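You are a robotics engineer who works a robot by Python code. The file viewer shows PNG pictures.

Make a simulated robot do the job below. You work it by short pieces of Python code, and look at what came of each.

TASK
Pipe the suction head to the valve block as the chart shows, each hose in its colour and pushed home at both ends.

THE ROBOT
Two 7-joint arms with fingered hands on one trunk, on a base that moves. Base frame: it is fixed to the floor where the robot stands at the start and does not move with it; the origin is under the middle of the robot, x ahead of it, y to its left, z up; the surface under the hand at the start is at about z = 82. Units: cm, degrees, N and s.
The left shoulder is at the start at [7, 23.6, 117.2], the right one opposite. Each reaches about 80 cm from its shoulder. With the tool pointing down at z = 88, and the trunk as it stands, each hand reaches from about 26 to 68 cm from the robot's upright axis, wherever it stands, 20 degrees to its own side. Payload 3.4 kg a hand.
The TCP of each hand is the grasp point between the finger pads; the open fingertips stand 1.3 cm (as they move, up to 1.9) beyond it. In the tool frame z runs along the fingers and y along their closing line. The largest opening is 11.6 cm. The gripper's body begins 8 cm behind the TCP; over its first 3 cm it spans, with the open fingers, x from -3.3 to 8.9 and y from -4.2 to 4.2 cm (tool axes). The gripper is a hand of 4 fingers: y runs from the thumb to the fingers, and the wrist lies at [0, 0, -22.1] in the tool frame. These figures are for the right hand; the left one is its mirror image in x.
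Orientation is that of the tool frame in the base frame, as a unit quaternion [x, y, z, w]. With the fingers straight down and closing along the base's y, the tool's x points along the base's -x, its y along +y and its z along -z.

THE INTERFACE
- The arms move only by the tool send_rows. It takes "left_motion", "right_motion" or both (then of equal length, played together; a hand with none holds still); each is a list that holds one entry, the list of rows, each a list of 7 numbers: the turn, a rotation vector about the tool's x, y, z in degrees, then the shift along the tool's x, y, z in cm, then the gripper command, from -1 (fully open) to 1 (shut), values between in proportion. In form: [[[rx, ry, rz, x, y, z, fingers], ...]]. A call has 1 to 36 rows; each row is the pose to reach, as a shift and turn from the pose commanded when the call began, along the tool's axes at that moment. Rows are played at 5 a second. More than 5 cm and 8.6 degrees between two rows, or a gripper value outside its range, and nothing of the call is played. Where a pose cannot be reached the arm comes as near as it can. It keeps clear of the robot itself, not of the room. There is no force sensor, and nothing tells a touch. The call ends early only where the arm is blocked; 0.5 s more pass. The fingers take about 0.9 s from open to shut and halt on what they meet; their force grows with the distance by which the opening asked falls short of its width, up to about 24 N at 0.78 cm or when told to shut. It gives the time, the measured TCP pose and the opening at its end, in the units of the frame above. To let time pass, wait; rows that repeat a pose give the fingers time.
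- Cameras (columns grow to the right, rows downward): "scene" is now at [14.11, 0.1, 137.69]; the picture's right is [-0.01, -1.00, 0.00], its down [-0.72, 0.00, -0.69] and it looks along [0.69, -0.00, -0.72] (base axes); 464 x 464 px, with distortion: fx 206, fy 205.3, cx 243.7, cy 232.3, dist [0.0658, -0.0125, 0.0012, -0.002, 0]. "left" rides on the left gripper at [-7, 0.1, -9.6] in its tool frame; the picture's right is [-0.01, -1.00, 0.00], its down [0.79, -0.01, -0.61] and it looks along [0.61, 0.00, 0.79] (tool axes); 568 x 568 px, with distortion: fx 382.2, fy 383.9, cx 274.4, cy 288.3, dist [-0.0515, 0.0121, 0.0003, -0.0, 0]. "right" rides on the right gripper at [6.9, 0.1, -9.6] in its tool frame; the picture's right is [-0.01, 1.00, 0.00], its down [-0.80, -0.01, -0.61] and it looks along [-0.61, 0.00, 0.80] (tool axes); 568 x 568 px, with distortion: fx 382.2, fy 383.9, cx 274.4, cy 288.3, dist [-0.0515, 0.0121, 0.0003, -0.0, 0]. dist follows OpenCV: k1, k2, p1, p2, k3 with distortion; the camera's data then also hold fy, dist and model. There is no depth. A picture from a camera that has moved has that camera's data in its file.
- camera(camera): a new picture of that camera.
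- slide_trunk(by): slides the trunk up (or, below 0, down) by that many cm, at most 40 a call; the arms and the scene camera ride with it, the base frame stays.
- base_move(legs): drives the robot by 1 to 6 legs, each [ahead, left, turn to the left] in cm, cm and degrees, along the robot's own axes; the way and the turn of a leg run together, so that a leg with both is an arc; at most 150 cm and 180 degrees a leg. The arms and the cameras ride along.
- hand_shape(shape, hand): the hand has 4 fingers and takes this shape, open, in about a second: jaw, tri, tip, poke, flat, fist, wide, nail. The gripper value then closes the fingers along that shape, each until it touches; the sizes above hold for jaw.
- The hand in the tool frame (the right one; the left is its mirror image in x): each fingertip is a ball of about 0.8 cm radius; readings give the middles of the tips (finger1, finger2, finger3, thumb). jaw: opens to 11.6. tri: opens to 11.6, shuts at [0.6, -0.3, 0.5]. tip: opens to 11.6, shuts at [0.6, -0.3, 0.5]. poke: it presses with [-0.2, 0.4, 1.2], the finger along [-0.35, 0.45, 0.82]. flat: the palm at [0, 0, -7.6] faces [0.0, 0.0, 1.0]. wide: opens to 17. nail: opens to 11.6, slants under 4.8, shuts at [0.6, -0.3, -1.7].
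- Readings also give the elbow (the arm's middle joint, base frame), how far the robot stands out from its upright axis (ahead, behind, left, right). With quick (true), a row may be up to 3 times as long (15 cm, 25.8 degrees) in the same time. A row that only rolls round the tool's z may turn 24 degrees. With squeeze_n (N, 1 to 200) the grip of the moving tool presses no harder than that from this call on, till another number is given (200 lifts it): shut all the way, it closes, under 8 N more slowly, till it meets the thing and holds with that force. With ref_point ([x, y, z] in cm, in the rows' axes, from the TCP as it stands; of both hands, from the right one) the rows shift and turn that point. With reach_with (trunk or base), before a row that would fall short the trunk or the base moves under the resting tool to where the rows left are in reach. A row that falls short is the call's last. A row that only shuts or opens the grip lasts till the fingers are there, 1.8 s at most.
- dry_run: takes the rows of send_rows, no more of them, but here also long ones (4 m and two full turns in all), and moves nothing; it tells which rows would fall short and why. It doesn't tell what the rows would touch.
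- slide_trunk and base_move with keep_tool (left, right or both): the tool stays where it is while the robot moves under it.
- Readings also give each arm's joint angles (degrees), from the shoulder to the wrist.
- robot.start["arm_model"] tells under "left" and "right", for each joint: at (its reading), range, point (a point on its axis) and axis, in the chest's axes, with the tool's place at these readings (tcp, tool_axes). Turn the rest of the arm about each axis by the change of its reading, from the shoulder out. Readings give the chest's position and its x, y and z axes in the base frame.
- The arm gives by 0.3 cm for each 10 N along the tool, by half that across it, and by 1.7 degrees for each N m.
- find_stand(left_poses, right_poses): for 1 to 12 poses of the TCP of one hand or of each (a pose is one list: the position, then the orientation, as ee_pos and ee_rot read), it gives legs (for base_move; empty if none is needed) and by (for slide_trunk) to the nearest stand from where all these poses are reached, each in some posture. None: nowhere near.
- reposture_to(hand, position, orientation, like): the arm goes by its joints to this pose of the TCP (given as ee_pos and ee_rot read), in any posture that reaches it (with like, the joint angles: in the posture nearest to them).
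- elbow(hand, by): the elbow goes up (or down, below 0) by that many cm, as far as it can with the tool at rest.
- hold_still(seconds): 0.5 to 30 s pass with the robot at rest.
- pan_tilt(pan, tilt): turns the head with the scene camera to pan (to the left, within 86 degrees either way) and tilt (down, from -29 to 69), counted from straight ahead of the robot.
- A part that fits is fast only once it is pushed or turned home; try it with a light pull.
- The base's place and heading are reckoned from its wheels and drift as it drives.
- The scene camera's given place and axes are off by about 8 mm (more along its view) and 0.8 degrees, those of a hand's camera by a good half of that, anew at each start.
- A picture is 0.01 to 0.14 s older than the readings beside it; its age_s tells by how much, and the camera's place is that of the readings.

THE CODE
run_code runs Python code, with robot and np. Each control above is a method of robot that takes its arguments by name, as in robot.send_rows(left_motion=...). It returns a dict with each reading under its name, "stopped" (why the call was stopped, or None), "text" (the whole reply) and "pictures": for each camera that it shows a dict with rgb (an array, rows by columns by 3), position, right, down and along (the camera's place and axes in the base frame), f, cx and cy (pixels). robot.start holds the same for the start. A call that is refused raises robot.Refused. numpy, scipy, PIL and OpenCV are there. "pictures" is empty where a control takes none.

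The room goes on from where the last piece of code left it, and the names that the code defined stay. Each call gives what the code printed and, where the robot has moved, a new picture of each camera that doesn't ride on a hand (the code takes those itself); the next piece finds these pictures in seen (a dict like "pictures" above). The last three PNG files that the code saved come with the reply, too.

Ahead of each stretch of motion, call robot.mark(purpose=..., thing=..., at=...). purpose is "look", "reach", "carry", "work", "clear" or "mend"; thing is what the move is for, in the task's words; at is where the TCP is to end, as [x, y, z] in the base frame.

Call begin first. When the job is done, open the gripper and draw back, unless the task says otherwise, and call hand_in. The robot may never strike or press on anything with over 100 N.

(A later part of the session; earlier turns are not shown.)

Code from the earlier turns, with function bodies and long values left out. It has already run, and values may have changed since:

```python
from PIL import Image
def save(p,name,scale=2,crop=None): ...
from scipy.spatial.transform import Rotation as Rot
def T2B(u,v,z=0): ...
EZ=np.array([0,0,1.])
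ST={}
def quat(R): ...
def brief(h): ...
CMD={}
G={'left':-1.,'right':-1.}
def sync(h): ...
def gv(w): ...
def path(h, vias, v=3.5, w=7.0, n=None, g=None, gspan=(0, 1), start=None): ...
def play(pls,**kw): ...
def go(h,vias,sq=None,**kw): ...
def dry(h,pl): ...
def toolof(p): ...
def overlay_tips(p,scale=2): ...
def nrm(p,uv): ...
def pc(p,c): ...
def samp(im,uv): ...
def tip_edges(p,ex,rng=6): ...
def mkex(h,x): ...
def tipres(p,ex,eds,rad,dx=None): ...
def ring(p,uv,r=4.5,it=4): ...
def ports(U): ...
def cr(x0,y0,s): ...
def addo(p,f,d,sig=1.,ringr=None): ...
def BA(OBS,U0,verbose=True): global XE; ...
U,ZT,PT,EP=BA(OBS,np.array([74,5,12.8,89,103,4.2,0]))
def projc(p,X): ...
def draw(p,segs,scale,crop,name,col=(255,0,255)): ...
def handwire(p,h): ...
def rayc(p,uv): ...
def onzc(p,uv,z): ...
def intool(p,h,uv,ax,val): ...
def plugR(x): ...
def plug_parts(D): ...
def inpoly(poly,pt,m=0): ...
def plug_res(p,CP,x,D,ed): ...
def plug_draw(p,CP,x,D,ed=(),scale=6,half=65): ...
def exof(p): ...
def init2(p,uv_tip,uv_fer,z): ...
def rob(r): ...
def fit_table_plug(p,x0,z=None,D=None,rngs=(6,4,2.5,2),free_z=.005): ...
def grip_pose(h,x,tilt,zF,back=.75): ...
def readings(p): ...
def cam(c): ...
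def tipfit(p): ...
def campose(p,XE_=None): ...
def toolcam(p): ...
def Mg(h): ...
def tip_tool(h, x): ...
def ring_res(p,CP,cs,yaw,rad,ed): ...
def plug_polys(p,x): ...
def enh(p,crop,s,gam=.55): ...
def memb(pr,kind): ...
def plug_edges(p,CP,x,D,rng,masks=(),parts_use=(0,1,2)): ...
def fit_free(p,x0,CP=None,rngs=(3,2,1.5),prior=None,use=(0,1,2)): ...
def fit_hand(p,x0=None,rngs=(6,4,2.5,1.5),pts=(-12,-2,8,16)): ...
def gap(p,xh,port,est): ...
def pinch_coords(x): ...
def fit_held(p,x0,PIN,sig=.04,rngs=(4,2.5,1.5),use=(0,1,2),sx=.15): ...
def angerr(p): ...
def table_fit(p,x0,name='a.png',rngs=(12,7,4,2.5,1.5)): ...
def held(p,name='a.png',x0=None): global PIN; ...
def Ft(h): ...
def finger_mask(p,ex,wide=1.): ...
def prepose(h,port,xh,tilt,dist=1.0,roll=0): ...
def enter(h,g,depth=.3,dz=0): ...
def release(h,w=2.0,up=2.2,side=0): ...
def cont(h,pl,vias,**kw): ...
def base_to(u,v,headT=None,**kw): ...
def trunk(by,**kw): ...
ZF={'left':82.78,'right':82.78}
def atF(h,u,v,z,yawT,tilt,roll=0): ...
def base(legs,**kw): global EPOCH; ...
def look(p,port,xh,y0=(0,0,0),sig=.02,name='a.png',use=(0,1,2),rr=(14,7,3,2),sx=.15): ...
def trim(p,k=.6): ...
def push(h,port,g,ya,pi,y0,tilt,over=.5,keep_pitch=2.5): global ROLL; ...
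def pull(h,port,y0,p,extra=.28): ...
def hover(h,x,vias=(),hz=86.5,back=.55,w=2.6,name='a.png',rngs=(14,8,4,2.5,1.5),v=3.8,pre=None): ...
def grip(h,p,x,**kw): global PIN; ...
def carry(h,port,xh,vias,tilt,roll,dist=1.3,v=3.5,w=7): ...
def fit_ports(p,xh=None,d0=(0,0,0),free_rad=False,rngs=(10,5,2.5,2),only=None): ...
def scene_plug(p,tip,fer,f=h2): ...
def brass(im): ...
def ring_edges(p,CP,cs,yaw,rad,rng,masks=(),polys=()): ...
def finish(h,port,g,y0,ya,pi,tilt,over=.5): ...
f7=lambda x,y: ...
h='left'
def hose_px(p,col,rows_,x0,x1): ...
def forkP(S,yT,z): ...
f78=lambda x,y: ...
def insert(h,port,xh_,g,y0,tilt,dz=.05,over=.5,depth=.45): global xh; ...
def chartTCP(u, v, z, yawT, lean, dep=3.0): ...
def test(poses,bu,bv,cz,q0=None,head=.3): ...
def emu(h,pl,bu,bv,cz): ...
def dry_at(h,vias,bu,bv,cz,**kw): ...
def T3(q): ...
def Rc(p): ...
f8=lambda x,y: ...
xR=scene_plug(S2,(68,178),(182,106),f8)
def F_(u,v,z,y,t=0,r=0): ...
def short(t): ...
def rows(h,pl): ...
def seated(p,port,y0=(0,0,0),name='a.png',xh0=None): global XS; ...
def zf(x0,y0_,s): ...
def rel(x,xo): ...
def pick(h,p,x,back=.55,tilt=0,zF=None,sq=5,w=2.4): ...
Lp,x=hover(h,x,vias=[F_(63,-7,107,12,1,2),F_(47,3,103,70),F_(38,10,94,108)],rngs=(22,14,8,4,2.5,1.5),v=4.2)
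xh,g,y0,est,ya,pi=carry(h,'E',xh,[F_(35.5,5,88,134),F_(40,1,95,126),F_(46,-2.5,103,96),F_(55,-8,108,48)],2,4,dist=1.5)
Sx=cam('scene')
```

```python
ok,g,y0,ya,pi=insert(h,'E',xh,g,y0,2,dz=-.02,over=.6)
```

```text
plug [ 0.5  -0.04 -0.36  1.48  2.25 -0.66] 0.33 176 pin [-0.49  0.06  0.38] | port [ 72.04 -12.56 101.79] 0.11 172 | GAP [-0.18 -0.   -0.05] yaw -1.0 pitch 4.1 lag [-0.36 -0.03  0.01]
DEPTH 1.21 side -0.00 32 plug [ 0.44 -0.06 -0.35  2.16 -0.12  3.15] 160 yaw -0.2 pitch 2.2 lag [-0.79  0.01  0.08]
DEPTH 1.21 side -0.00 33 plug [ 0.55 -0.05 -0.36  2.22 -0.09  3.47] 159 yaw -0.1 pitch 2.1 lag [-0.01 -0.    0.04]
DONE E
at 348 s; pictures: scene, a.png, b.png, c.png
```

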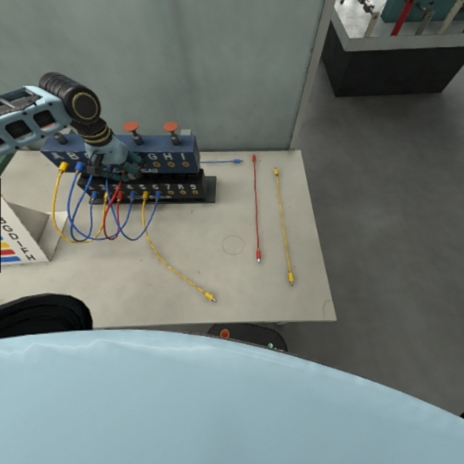

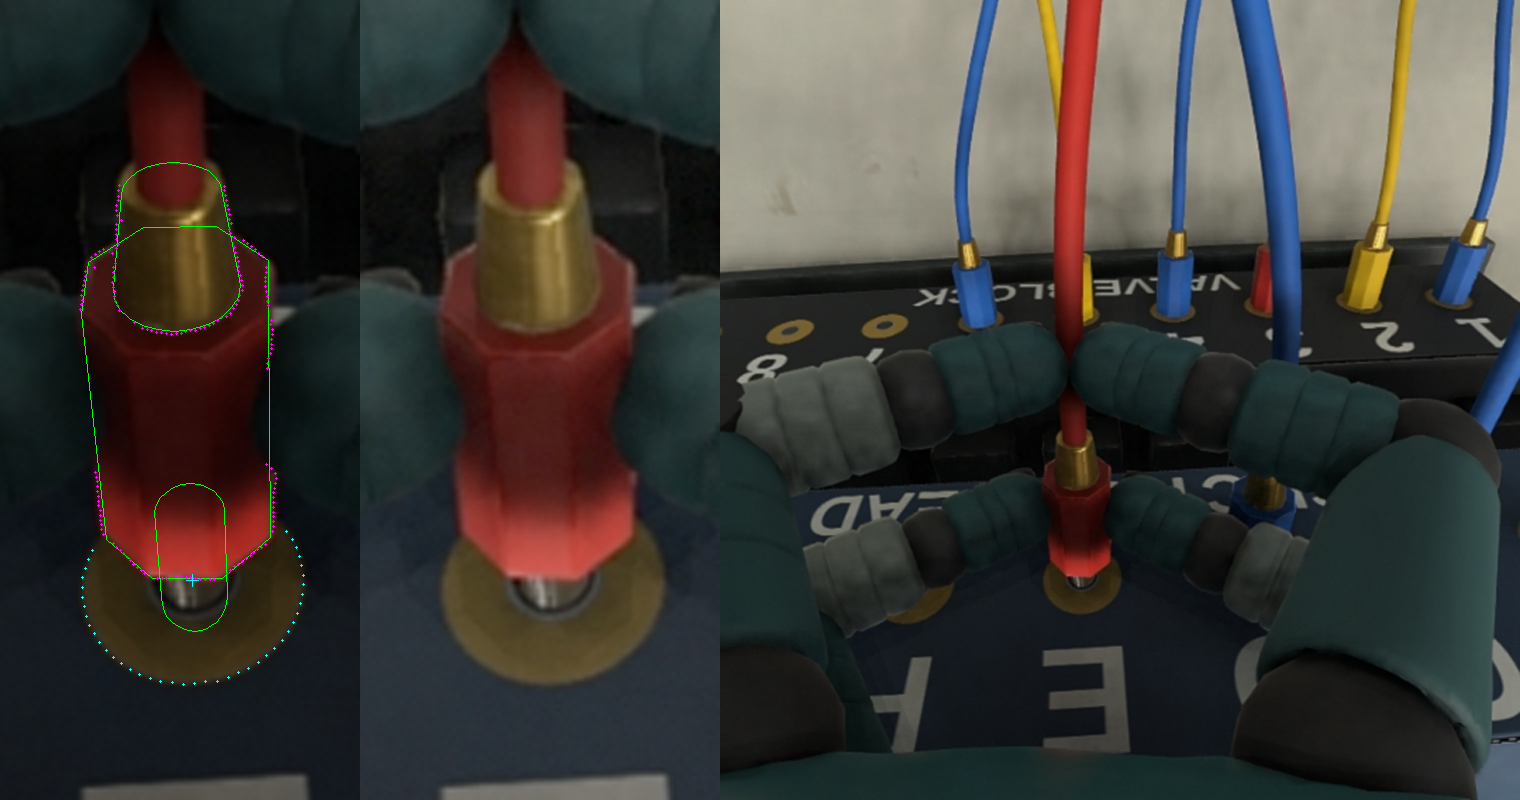

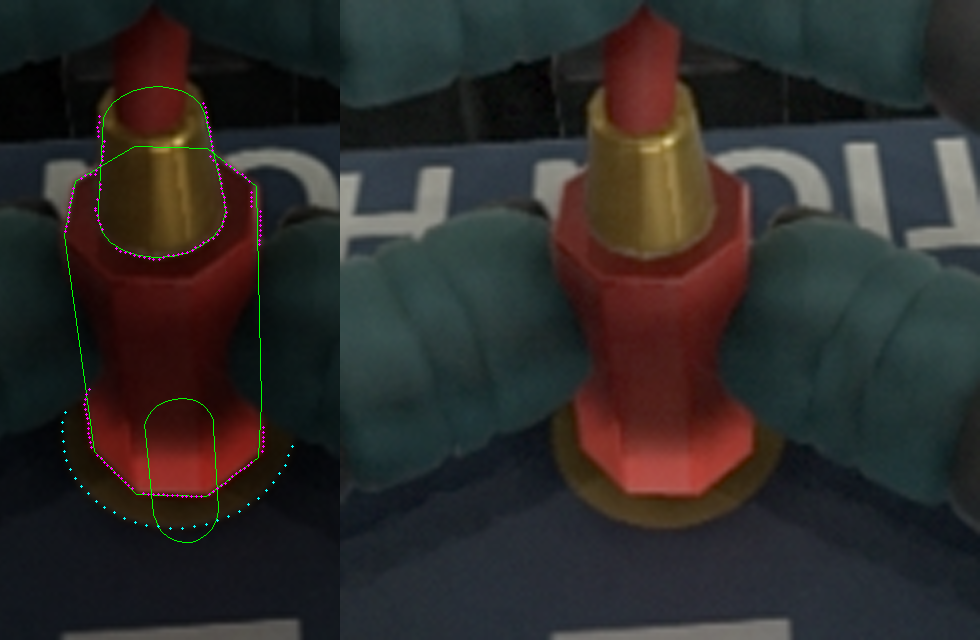

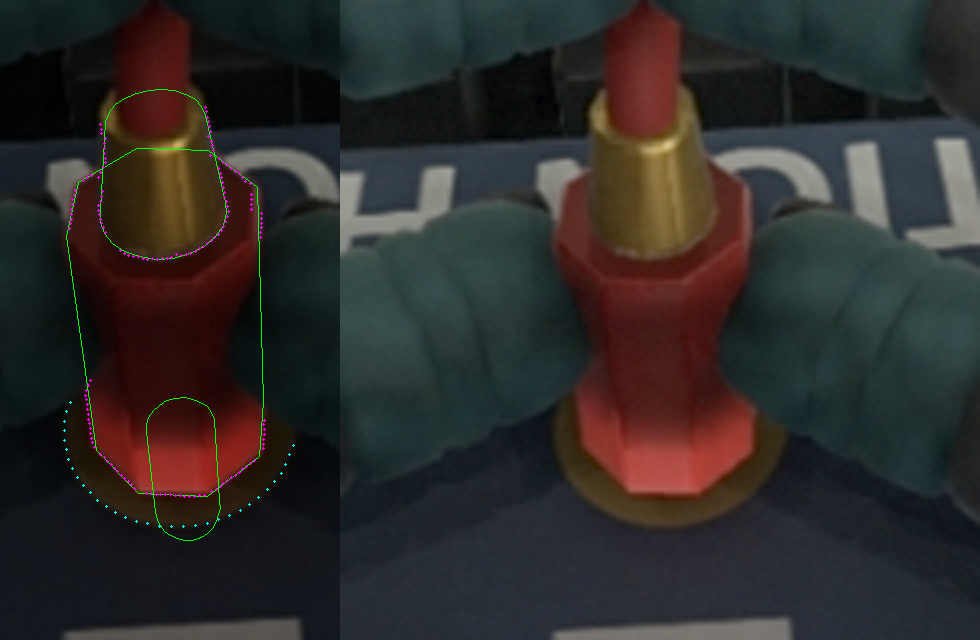

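```python
def FR(u,v,z,y,t=0,r=0): return atF('right',u,v,z,y,t,r)
brief('right');sync('right');print(G)
print(short(dry('right',path('right',[FR(48,-88,118,-30)]))))
seqR=[FR(48,-88,118,-30),FR(85,-50,100,-80),FR(93.8,-42,83,-90),FR(88,-46,120,-80),FR(78,-52,122,-45),FR(62,-40,122,30),FR(69,-29.4,89.2,0,8,4)]
for b in[(30,-22,122),(30,-22,116),(30,-15,120)]: print(b,dry_at('right',seqR,*b)[:300])
Sx=cam('scene');Image.fromarray(enh(Sx,(190,140,340,310),6,.9)).save('a.png')
```

```text
right T [ 61.61 -62.1  139.19] q [ 131.   -5. -114.   27.  -47.  115.  122.] w 2.35 elbowT [ 35. -69. 147.] chest [22.12, -40.12, 130.13] base [21.96, -40.2, -0.3] t 347.5
{'left': 1.0, 'right': np.float64(0.5862068965517242)}
ok
(30, -22, 122) right hand would fall short: row 7, 8, 9, 10, 11, 15, 16, 17, 18, 19, 20, 21, 22, 23, 24 (row 7: joint 1, 6 at its end (1 is at the shoulder); short by 10.0 cm and 3.0 degrees; another posture of the arm reaches the last pose; with reach_with the robot looks for a place from which the rows are in re
(30, -22, 116) right hand would fall short: row 6, 7, 8, 9, 10, 15, 16, 17, 18, 19, 20, 21, 22, 23, 24, 25 (row 6: joint 1, 6 at its end (1 is at the shoulder); short by 1.7 cm and 0.0 degrees; another posture of the arm reaches the last pose; with reach_with the robot looks for a place from which the rows are in 
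(30, -15, 120) right hand would fall short: row 7, 8, 9, 10, 17, 18, 19, 20, 21, 22, 23, 24 (row 7: joint 1, 6 at its end (1 is at the shoulder); short by 8.0 cm and 2.0 degrees; another posture of the arm reaches the last pose; with reach_with the robot looks for a place from which the rows are in reach)
right fi
at 348 s; pictures: scene, a.png
```

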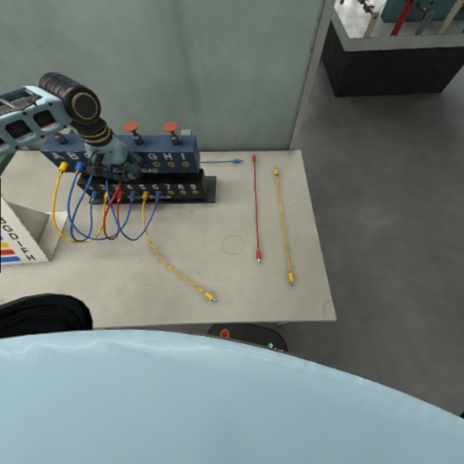

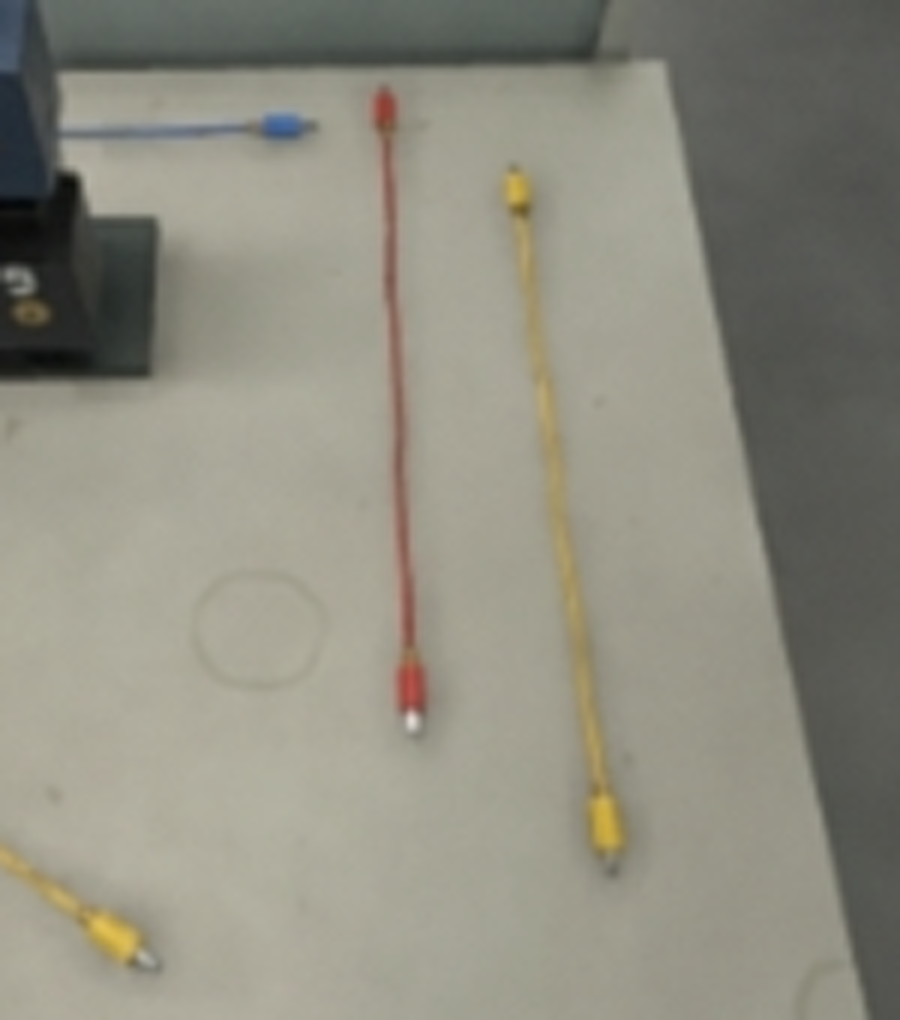

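```python
COL='yellow';x=scene_plug(Sx,(613,873),(599,783),zf(190,140,6));x[:3]+=T2B(-.6,-.3,0)
xr2n=scene_plug(Sx,(413,735),(410,645),zf(190,140,6))
toY=[F_(63,-15,106,14,1,2),F_(52,-35,101,95),F_(44,-56,92,165)]
liftY=[F_(44,-61,95,178),F_(45.5,-58,110,170),F_(47,-52,120.5,148),F_(46,-44,121.5,100),F_(47,-39,120,60),F_(55,-31,114,42),F_(62,-24,104,20,1,2)]
print(dry(h,path(h,toY+[grip_pose(h,x,0,83,.55)],v=4))[:300])
print(dry(h,path(h,[toY[1],grip_pose(h,x,0,83,.55)]+liftY+[F_(68,-21,89.2,0,4,4)],v=4))[:400])
```

```text
scene plug [ 42.74 -60.72  82.56] yawT -179 len 4.8
scene plug [ 50.75 -50.95  82.56] yawT -182 len 5.4
every row is in reach
left fingertips at the last pose, as now bent (base frame): [[58.2, -48.2, 83.6], [54.4, -48.6, 83.5], [54.9, -50.9, 83.5], [58.5, -49.5, 83.5]]
left hand would fall short: row 19, 20, 21 (row 19: joint 6, 7 at its end (1 is at the shoulder); short by 1.7 cm and 1.0 degrees; another posture of the arm reaches the last pose; with reach_with the robot looks for a place from which the rows are in reach)
left fingertips at the last pose, as now bent (base frame): [[67.2, -6.7, 89.2], [71.1, -6.4, 89.3], [70.6, -4.2, 89.5], [67.0, -5.5, 89.2]]
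at 348 s; pictures: scene
```

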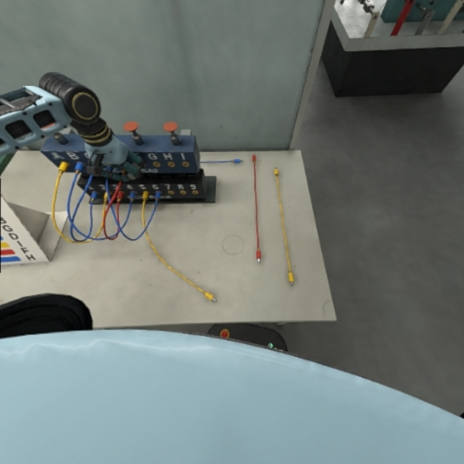

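```python
liftY=[F_(44,-61,95,174),F_(45.5,-58,109,158,0,4),F_(47,-52,119.5,135,-3,7),F_(46,-44,121,98,-5,4),F_(47,-39,119.5,60,-2,0),F_(55,-31,114,42),F_(62,-24,104,20,1,2)]
print(dry(h,path(h,[toY[1],grip_pose(h,x,0,83,.55)]+liftY+[F_(68,-21,89.2,0,4,4)],v=4))[:200])
test([grip_pose(h,x,0,83,.55)]+liftY,12.27,-44.12,130.1,q0=[52,46,-104,126,43,-75,150],head=-.2)
```

```text
every row is in reach
left fingertips at the last pose, as now bent (base frame): [[67.2, -6.7, 89.2], [71.1, -6.4, 89.3], [70.6, -4.2, 89.5], [67.0, -5.5, 89.2]]
   [ 45. -61.  81.] [ 32.  -5. -72.  71.  29. -87. 172.] 0.0 elbow [ 39. -31. 108.]
   [ 46. -61.  93.] [  40.   -4.  -67.   87.   36. -105.  169.] 0.0 elbow [ 42. -31. 110.]
   [ 47. -59. 107.] [  56.    2.  -61.  101.   59. -115.  163.] 0.0 elbow [ 48. -30. 116.]
   [ 48. -54. 118.] [  73.   14.  -56.  109.   84. -115.  147.] 0.0 elbow [ 52. -25. 124.]
   [ 46. -46. 119.] [  76.   28.  -54.  123.   97. -115.  115.] 0.0 elbow [ 52. -18. 126.]
   [ 46. -41. 118.] [  75.   39.  -55.  131.   99. -115.   75.] 0.0 elbow [ 50. -13. 126.]
   [ 54. -32. 112.] [  66.   60.  -56.  128.   89. -108.   30.] 0.0 elbow [ 45.  -5. 125.]
   [ 60. -25. 102.] [ 57.  69. -64. 115.  77. -92. -13.] 0.0 elbow [ 41.  -2. 125.]
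at 348 s; pictures: scene
```

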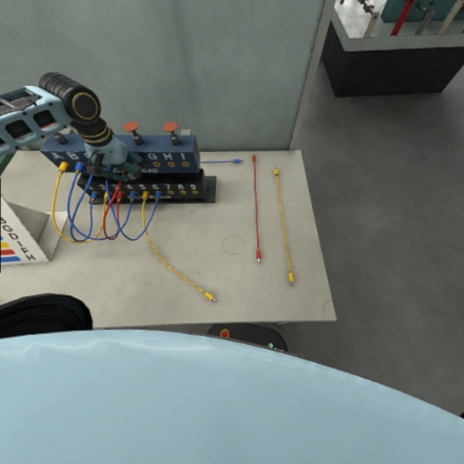

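```python
robot.mark(purpose='clear',thing='red plug in port E',at=(CMD[h][0]+EZ*2.2).tolist())
play({h:release(h,side=-.25)})
robot.mark(purpose='reach',thing='yellow hose for valve 7',at=grip_pose(h,x,0,ZF[h],.55)[0].tolist())
Lp,x=hover(h,x,vias=toY,rngs=(22,14,8,4,2.5,1.5),v=4.2)
print(Rot.from_matrix(Lp['tool'][1]@CMD[h][1].T).as_rotvec(degrees=True))
```

```text
left T [ 44.02 -60.72  85.24] q [ 33.  -3. -70.  79.  30. -94. 173.] w 2.5 elbowT [ 39. -31. 108.] chest [22.12, -40.41, 130.12] base [21.93, -40.2, -0.2] t 356.0
trim [-0.65  0.07  0.39]
plug T [ 42.1  -60.79  82.56] yawT -179.3 pitch 0.0 roll -0.6 res 0.21 211
[-0.13  0.07 -0.82]
at 356 s; pictures: scene, a.png
```

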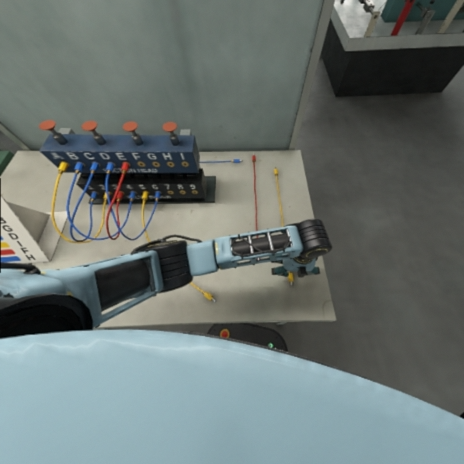

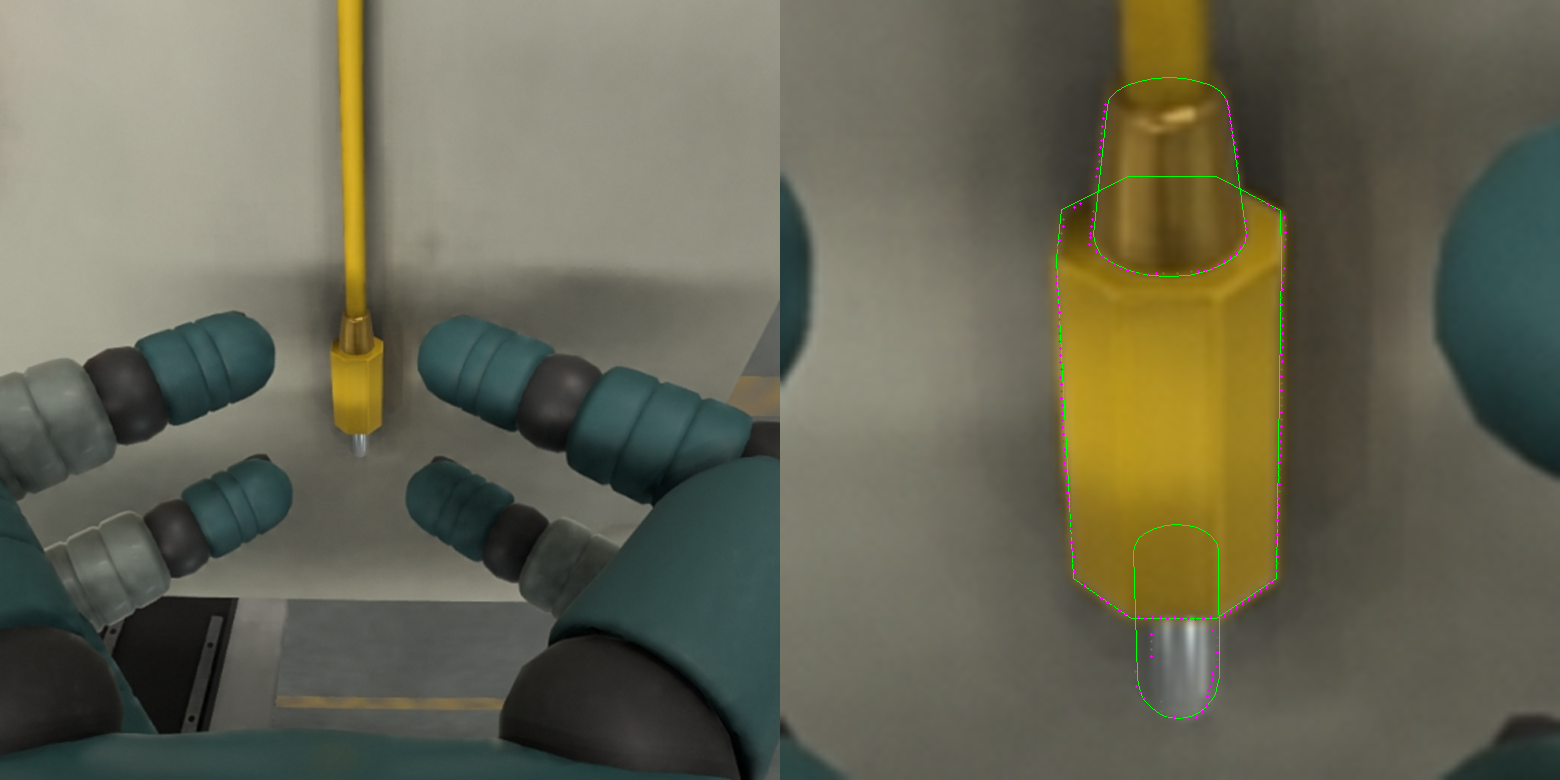

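```python
xh=grip(h,Lp,x)
robot.mark(purpose='carry',thing='yellow plug to valve 7',at=prepose(h,'7',xh,3.5,1.5,4)[0].tolist())
P,R=CMD[h];pl=path(h,[(P+EZ*1.6,R)]+liftY[:5],v=3.2,w=6);t=dry(h,pl);print(t[:200])
if t.startswith('every'):
    play({h:pl});brief(h);print([t[1] for t in ST[h+'_fingertips']]);p=cam(h);save(p,'a.png',1.3);Sx=cam('scene');save(Sx,'c.png',2)
```

```text
grip lag [-0.46 -0.01  0.33] tips [0.96, 1.34, -1.32, -0.72] free [ 0.44 -0.07 -0.37  0.89  1.49 -0.29] held [ 0.46 -0.07 -0.4   0.87  1.7  -0.33] 188 0.13
every row is in reach
left fingertips at the last pose, as now bent (base frame): [[54.1, -31.0, 119.6], [55.7, -27.5, 119.6], [53.2, -26.7, 119.5], [52.6, -30.5, 119.6]]
left T [ 45.84 -40.37 117.8 ] q [  91.   46.  -70.  131.  105. -103.   71.] w 0.03 elbowT [ 49. -11. 131.] chest [22.05, -40.22, 130.15] base [21.93, -40.2, -0.2] t 365.1
[0.8, 1.34, -1.25, -0.72]
at 365 s; pictures: scene, b.png, a.png, c.png
```

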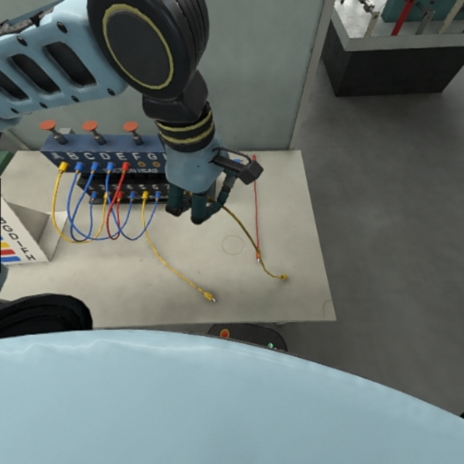

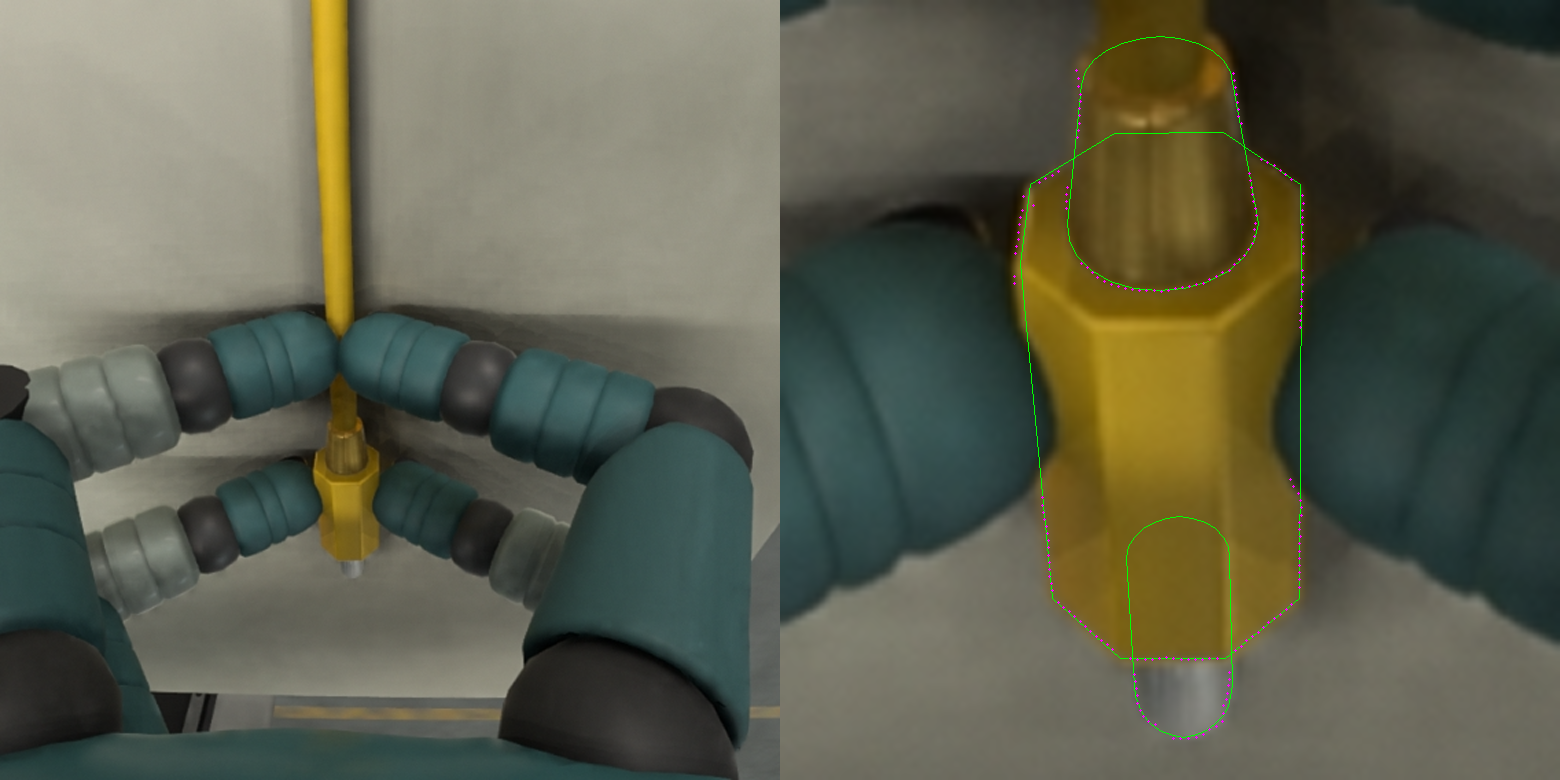

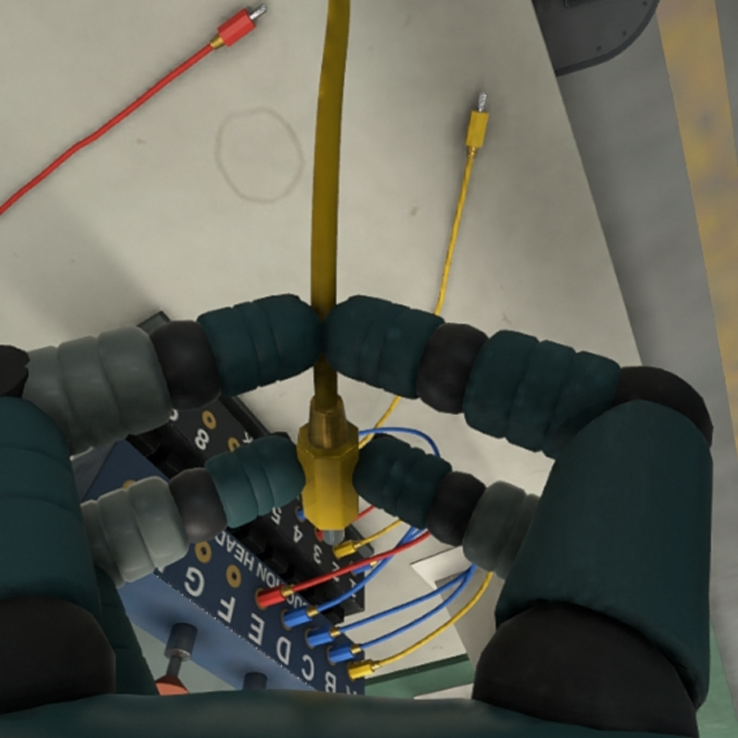

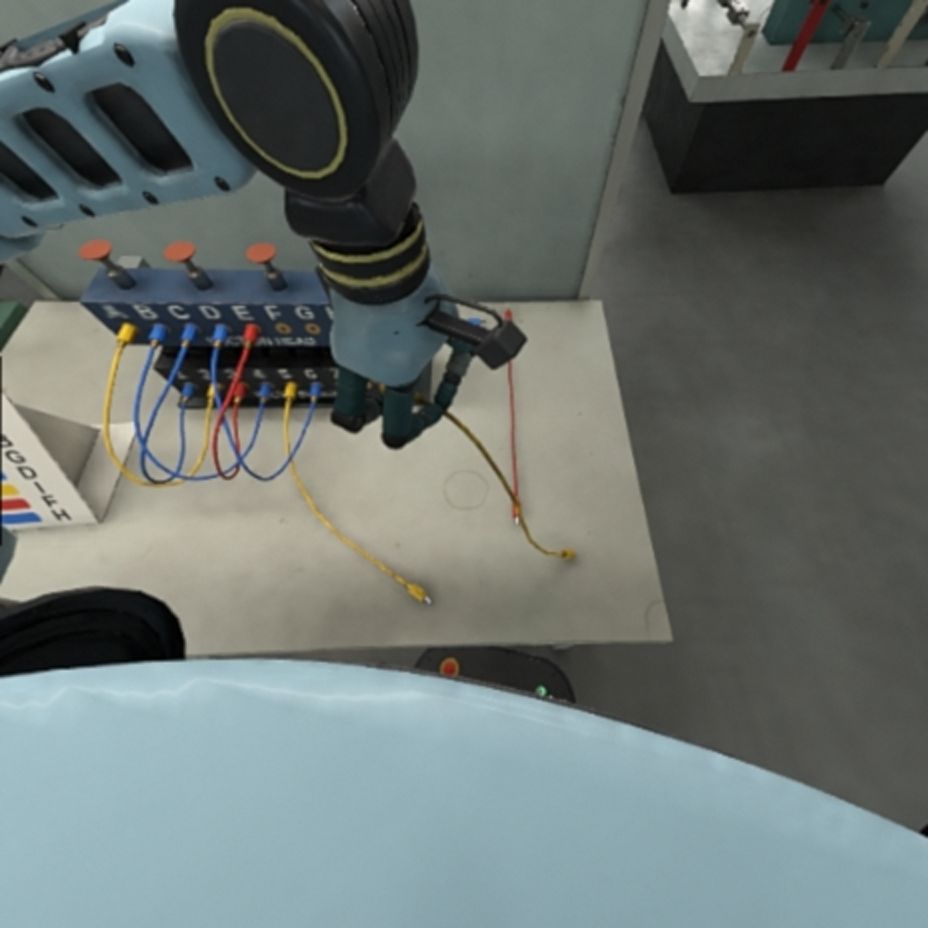

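```python
def carry2(h,port,xh,vias,tilt,roll,dist=1.5,v=3.5,w=7):
    Pp,Rg=prepose(h,port,xh,tilt,dist,roll)
    pl=path(h,list(vias)+[(Pp+T2B(-1,0,3),Rg),(Pp,Rg)],v=v,w=w);t=dry(h,pl)
    if not t.startswith('every'): print(t);raise RuntimeError('reach')
    play({h:pl});brief(h);print([t[1] for t in ST[h+'_fingertips']]);p=cam(h);out=look(p,port,xh,use=(0,2));trim(p,.5);return out
xh,g,y0,est,ya,pi=carry2(h,'7',xh,[F_(49,-35.5,119,26),F_(56,-28,112.5,22),F_(62,-23,103,15,1,2)],3.5,4,dist=1.6,v=3.2,w=6)
Sx=cam('scene');Image.fromarray(enh(Sx,(130,170,300,330),5.5,.9)).save('c.png')
```

```text
left T [ 66.   -20.88  87.03] q [ 61.  60. -89.  89.  69. -66. -44.] w 0.03 elbowT [ 43.  -4. 122.] chest [22.12, -40.15, 130.11] base [21.93, -40.2, -0.2] t 370.7
[0.76, 1.34, -1.25, -0.72]
plug [ 0.44 -0.09 -0.37  0.88  2.32 -2.41] 0.28 149 pin [-0.42  0.09  0.39] | port [ 72.01 -20.94  88.88] 0.04 93 | GAP [1.34 0.26 0.12] yaw -0.8 pitch 5.6 lag [ 0.15 -0.25 -0.12]
at 371 s; pictures: scene, a.png, c.png
```

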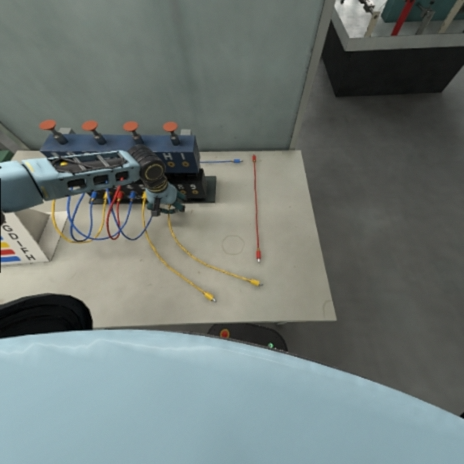

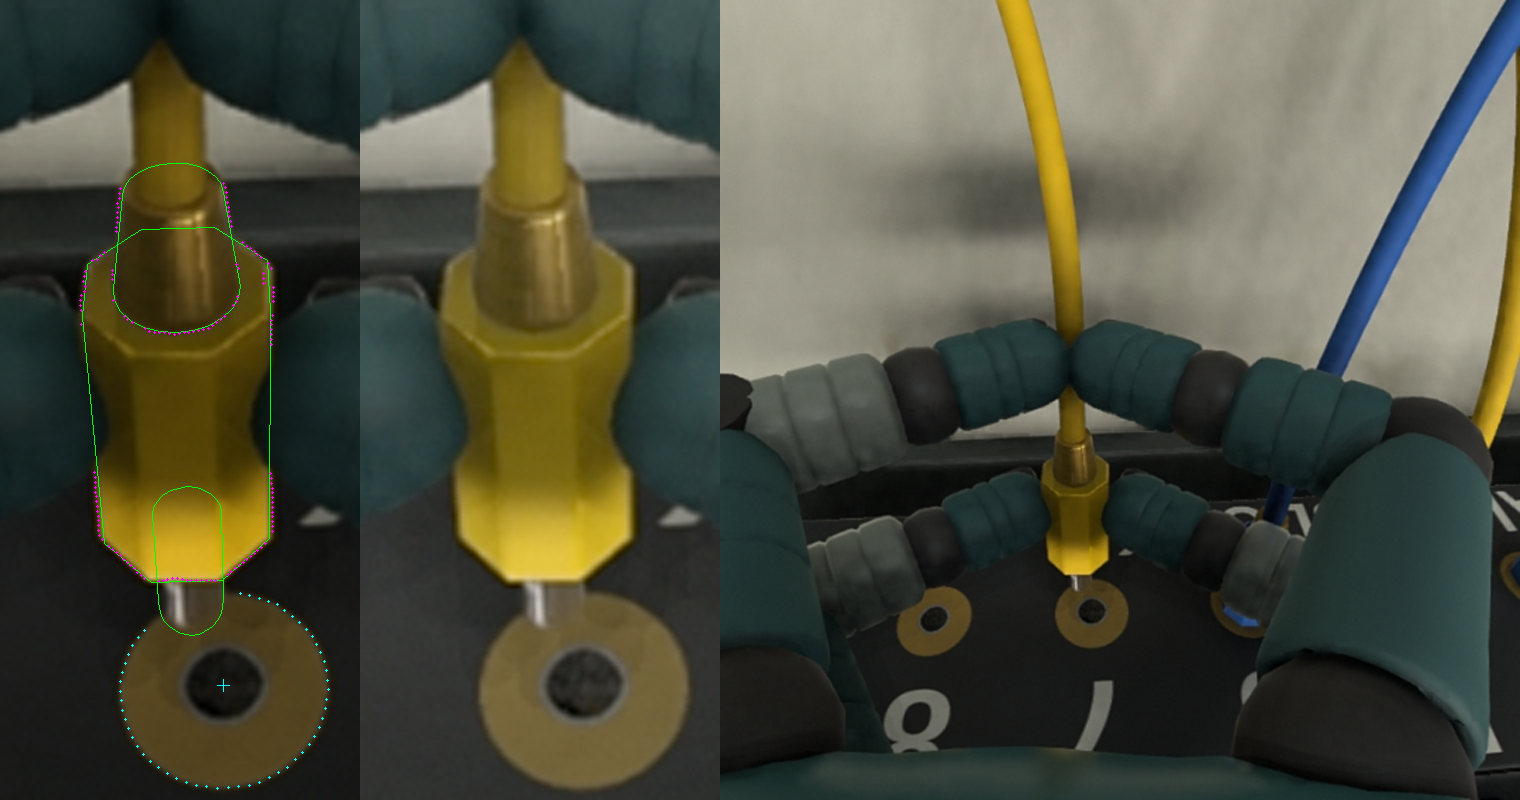

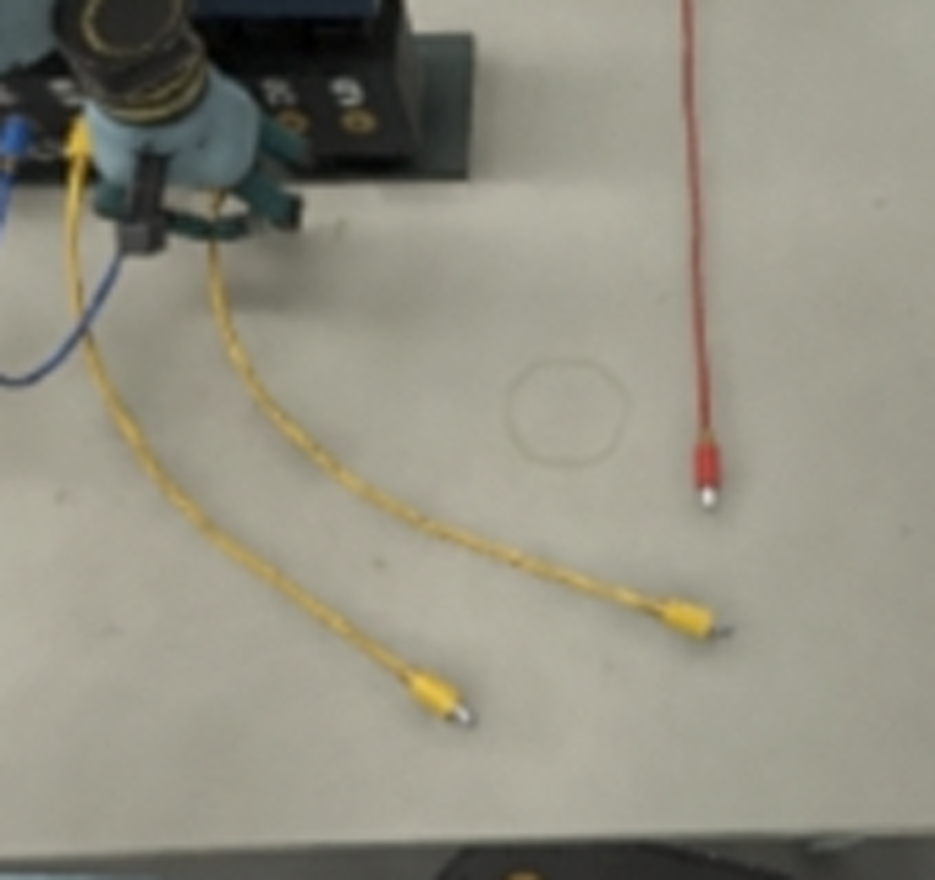

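```python
ok,g,y0,ya,pi=insert(h,'7',xh,g,y0,8,dz=.0,over=.6)
```

```text
plug [ 0.39 -0.08 -0.38  1.39  2.31 -2.5 ] 0.38 142 pin [-0.37  0.09  0.39] | port [ 72.06 -20.87  88.86] 0.04 44 | GAP [-0.21 -0.   -0.06] yaw -0.3 pitch 5.8 lag [-0.11 -0.13 -0.03]
DEPTH 1.17 side 0.01 29 plug [ 0.24 -0.09 -0.29  2.16 -4.17 -1.2 ] 117 yaw 0.7 pitch 3.7 lag [-0.71 -0.26  0.  ]
DEPTH 1.17 side 0.01 29 plug [ 0.35 -0.08 -0.32  2.43 -4.18  2.69] 111 yaw 1.1 pitch 3.7 lag [ 0.19  0.03 -0.1 ]
DONE 7
at 375 s; pictures: scene, a.png, b.png, c.png
```

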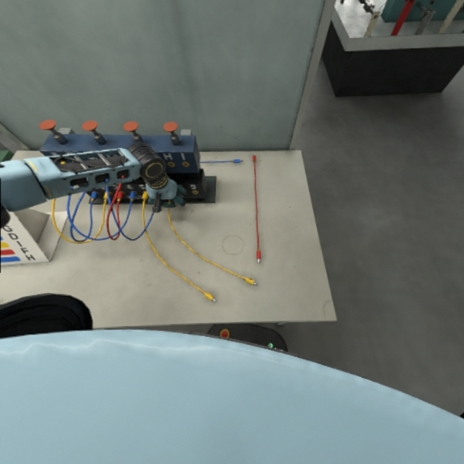

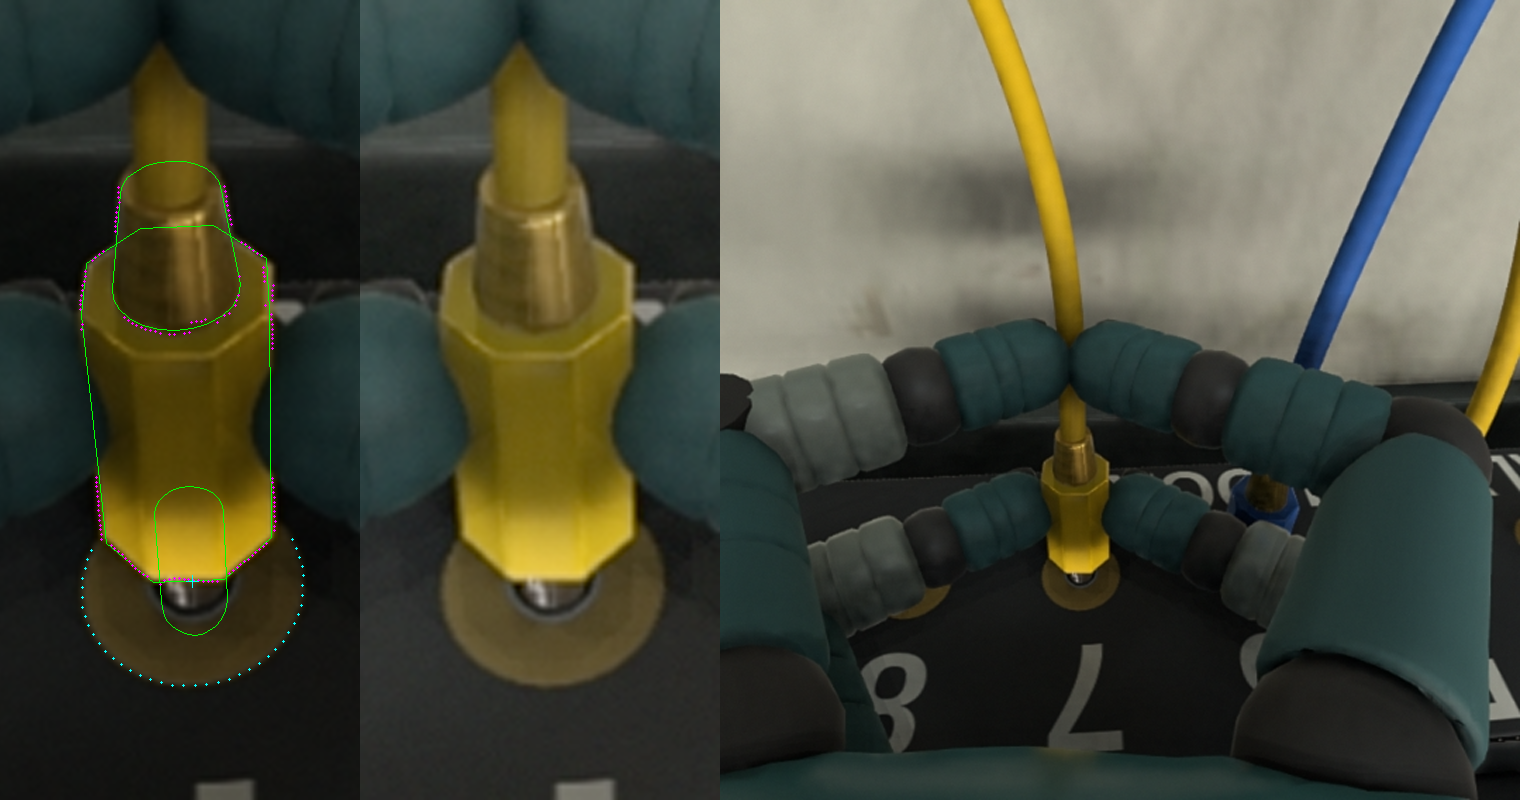

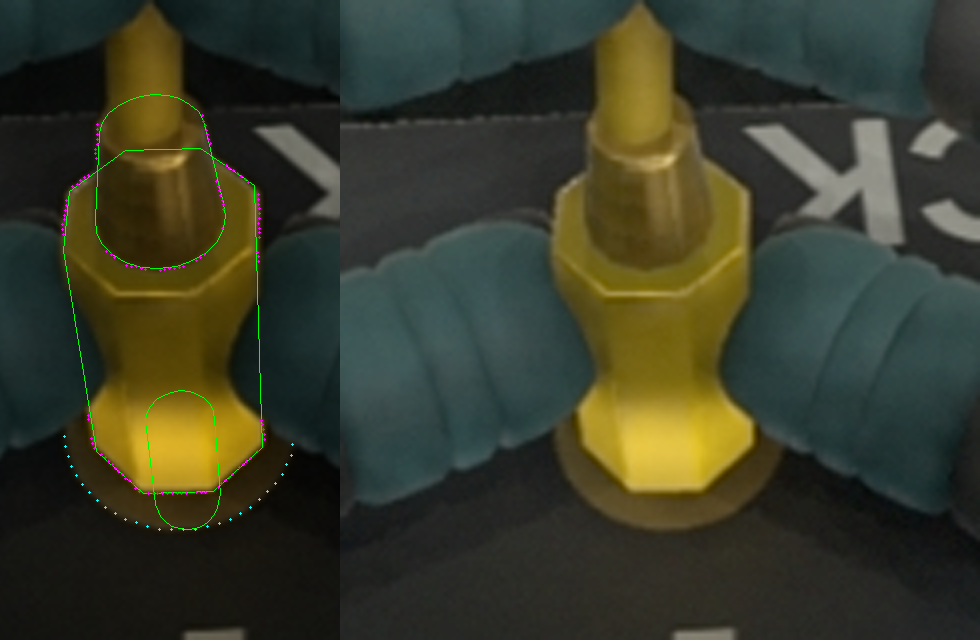

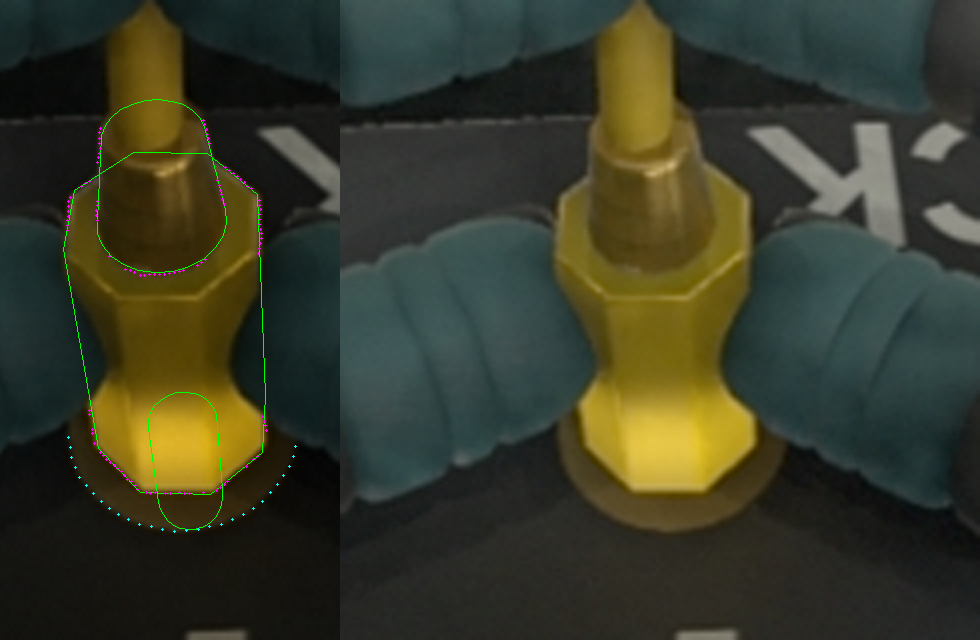

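```python
COL='red';x=xr2n.copy();x[:3]+=T2B(-.6,-.1,0);x[3]=179+U[2]
robot.mark(purpose='clear',thing='yellow plug in valve 7',at=(CMD[h][0]+EZ*2.2).tolist())
play({h:release(h,side=-.25)})
robot.mark(purpose='reach',thing='red hose for valve 8',at=grip_pose(h,x,0,ZF[h],.55)[0].tolist())
Lp,x=hover(h,x,vias=[F_(63,-24,94,14,5,2),F_(55,-38,93,95)],rngs=(22,14,8,4,2.5,1.5),v=4.2)
```

```text
left T [ 52.22 -51.07  84.97] q [ 41.  17. -73.  88.  44. -87. 166.] w 2.53 elbowT [ 44. -22. 110.] chest [22.13, -40.37, 130.17] base [21.93, -40.2, -0.2] t 383.2
trim [-0.38 -0.05  0.21]
plug T [ 49.96 -50.96  82.56] yawT 179.1 pitch -0.1 roll -0.3 res 0.09 215
at 383 s; pictures: scene, a.png
```

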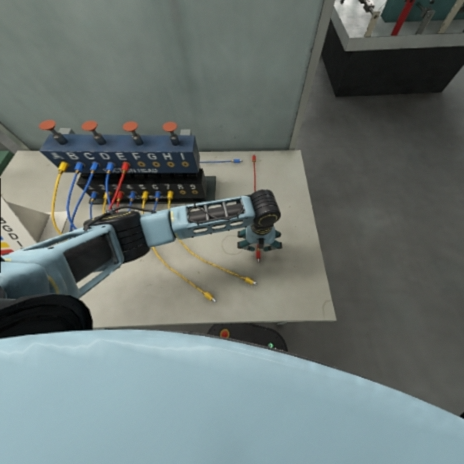

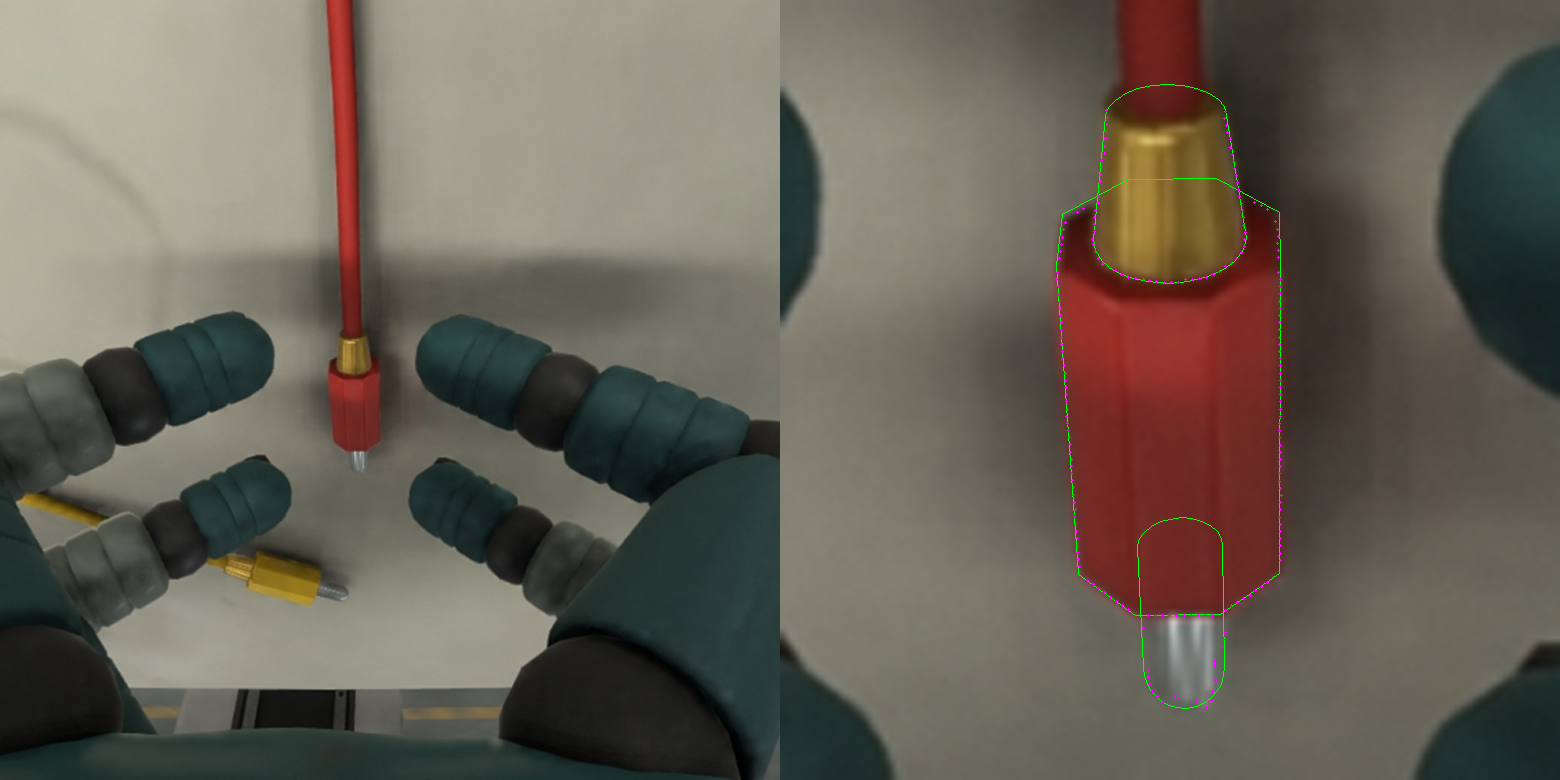

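```python
xh=grip(h,Lp,x)
robot.mark(purpose='carry',thing='red plug to valve 8',at=prepose(h,'8',xh,3.5,1.5,4)[0].tolist())
xh,g,y0,est,ya,pi=carry(h,'8',xh,[F_(47,-47.5,89,160),F_(47,-38,94,110),F_(54,-29.5,96.5,55),F_(62,-26.5,95,18,2,3)],3.5,4,dist=1.6)
Sx=cam('scene');Image.fromarray(enh(Sx,(130,150,310,320),5.5,.9)).save('c.png')
```

```text
grip lag [-0.19 -0.09  0.08] tips [0.92, 1.39, -1.4, -0.87] free [ 0.47 -0.03 -0.32  1.37  2.03  0.82] held [ 0.54 -0.03 -0.38  1.41  2.57  1.56] 217 0.14
left T [ 65.87 -25.07  86.99] q [ 60.  54. -87.  89.  67. -69. -39.] w 0.24 elbowT [ 44.  -6. 121.] chest [22.11, -40.28, 130.38] base [21.93, -40.2, -0.2] t 393.1
[0.77, 1.26, -1.26, -0.71]
plug [ 0.59 -0.03 -0.36  1.12  3.04  2.45] 0.27 175 pin [-0.57  0.04  0.39] | port [ 71.93 -25.06  88.88] 0.05 92 | GAP [1.27 0.24 0.05] yaw -1.4 pitch 6.5 lag [ 0.13 -0.12 -0.09]
at 393 s; pictures: scene, b.png, a.png, c.png
```

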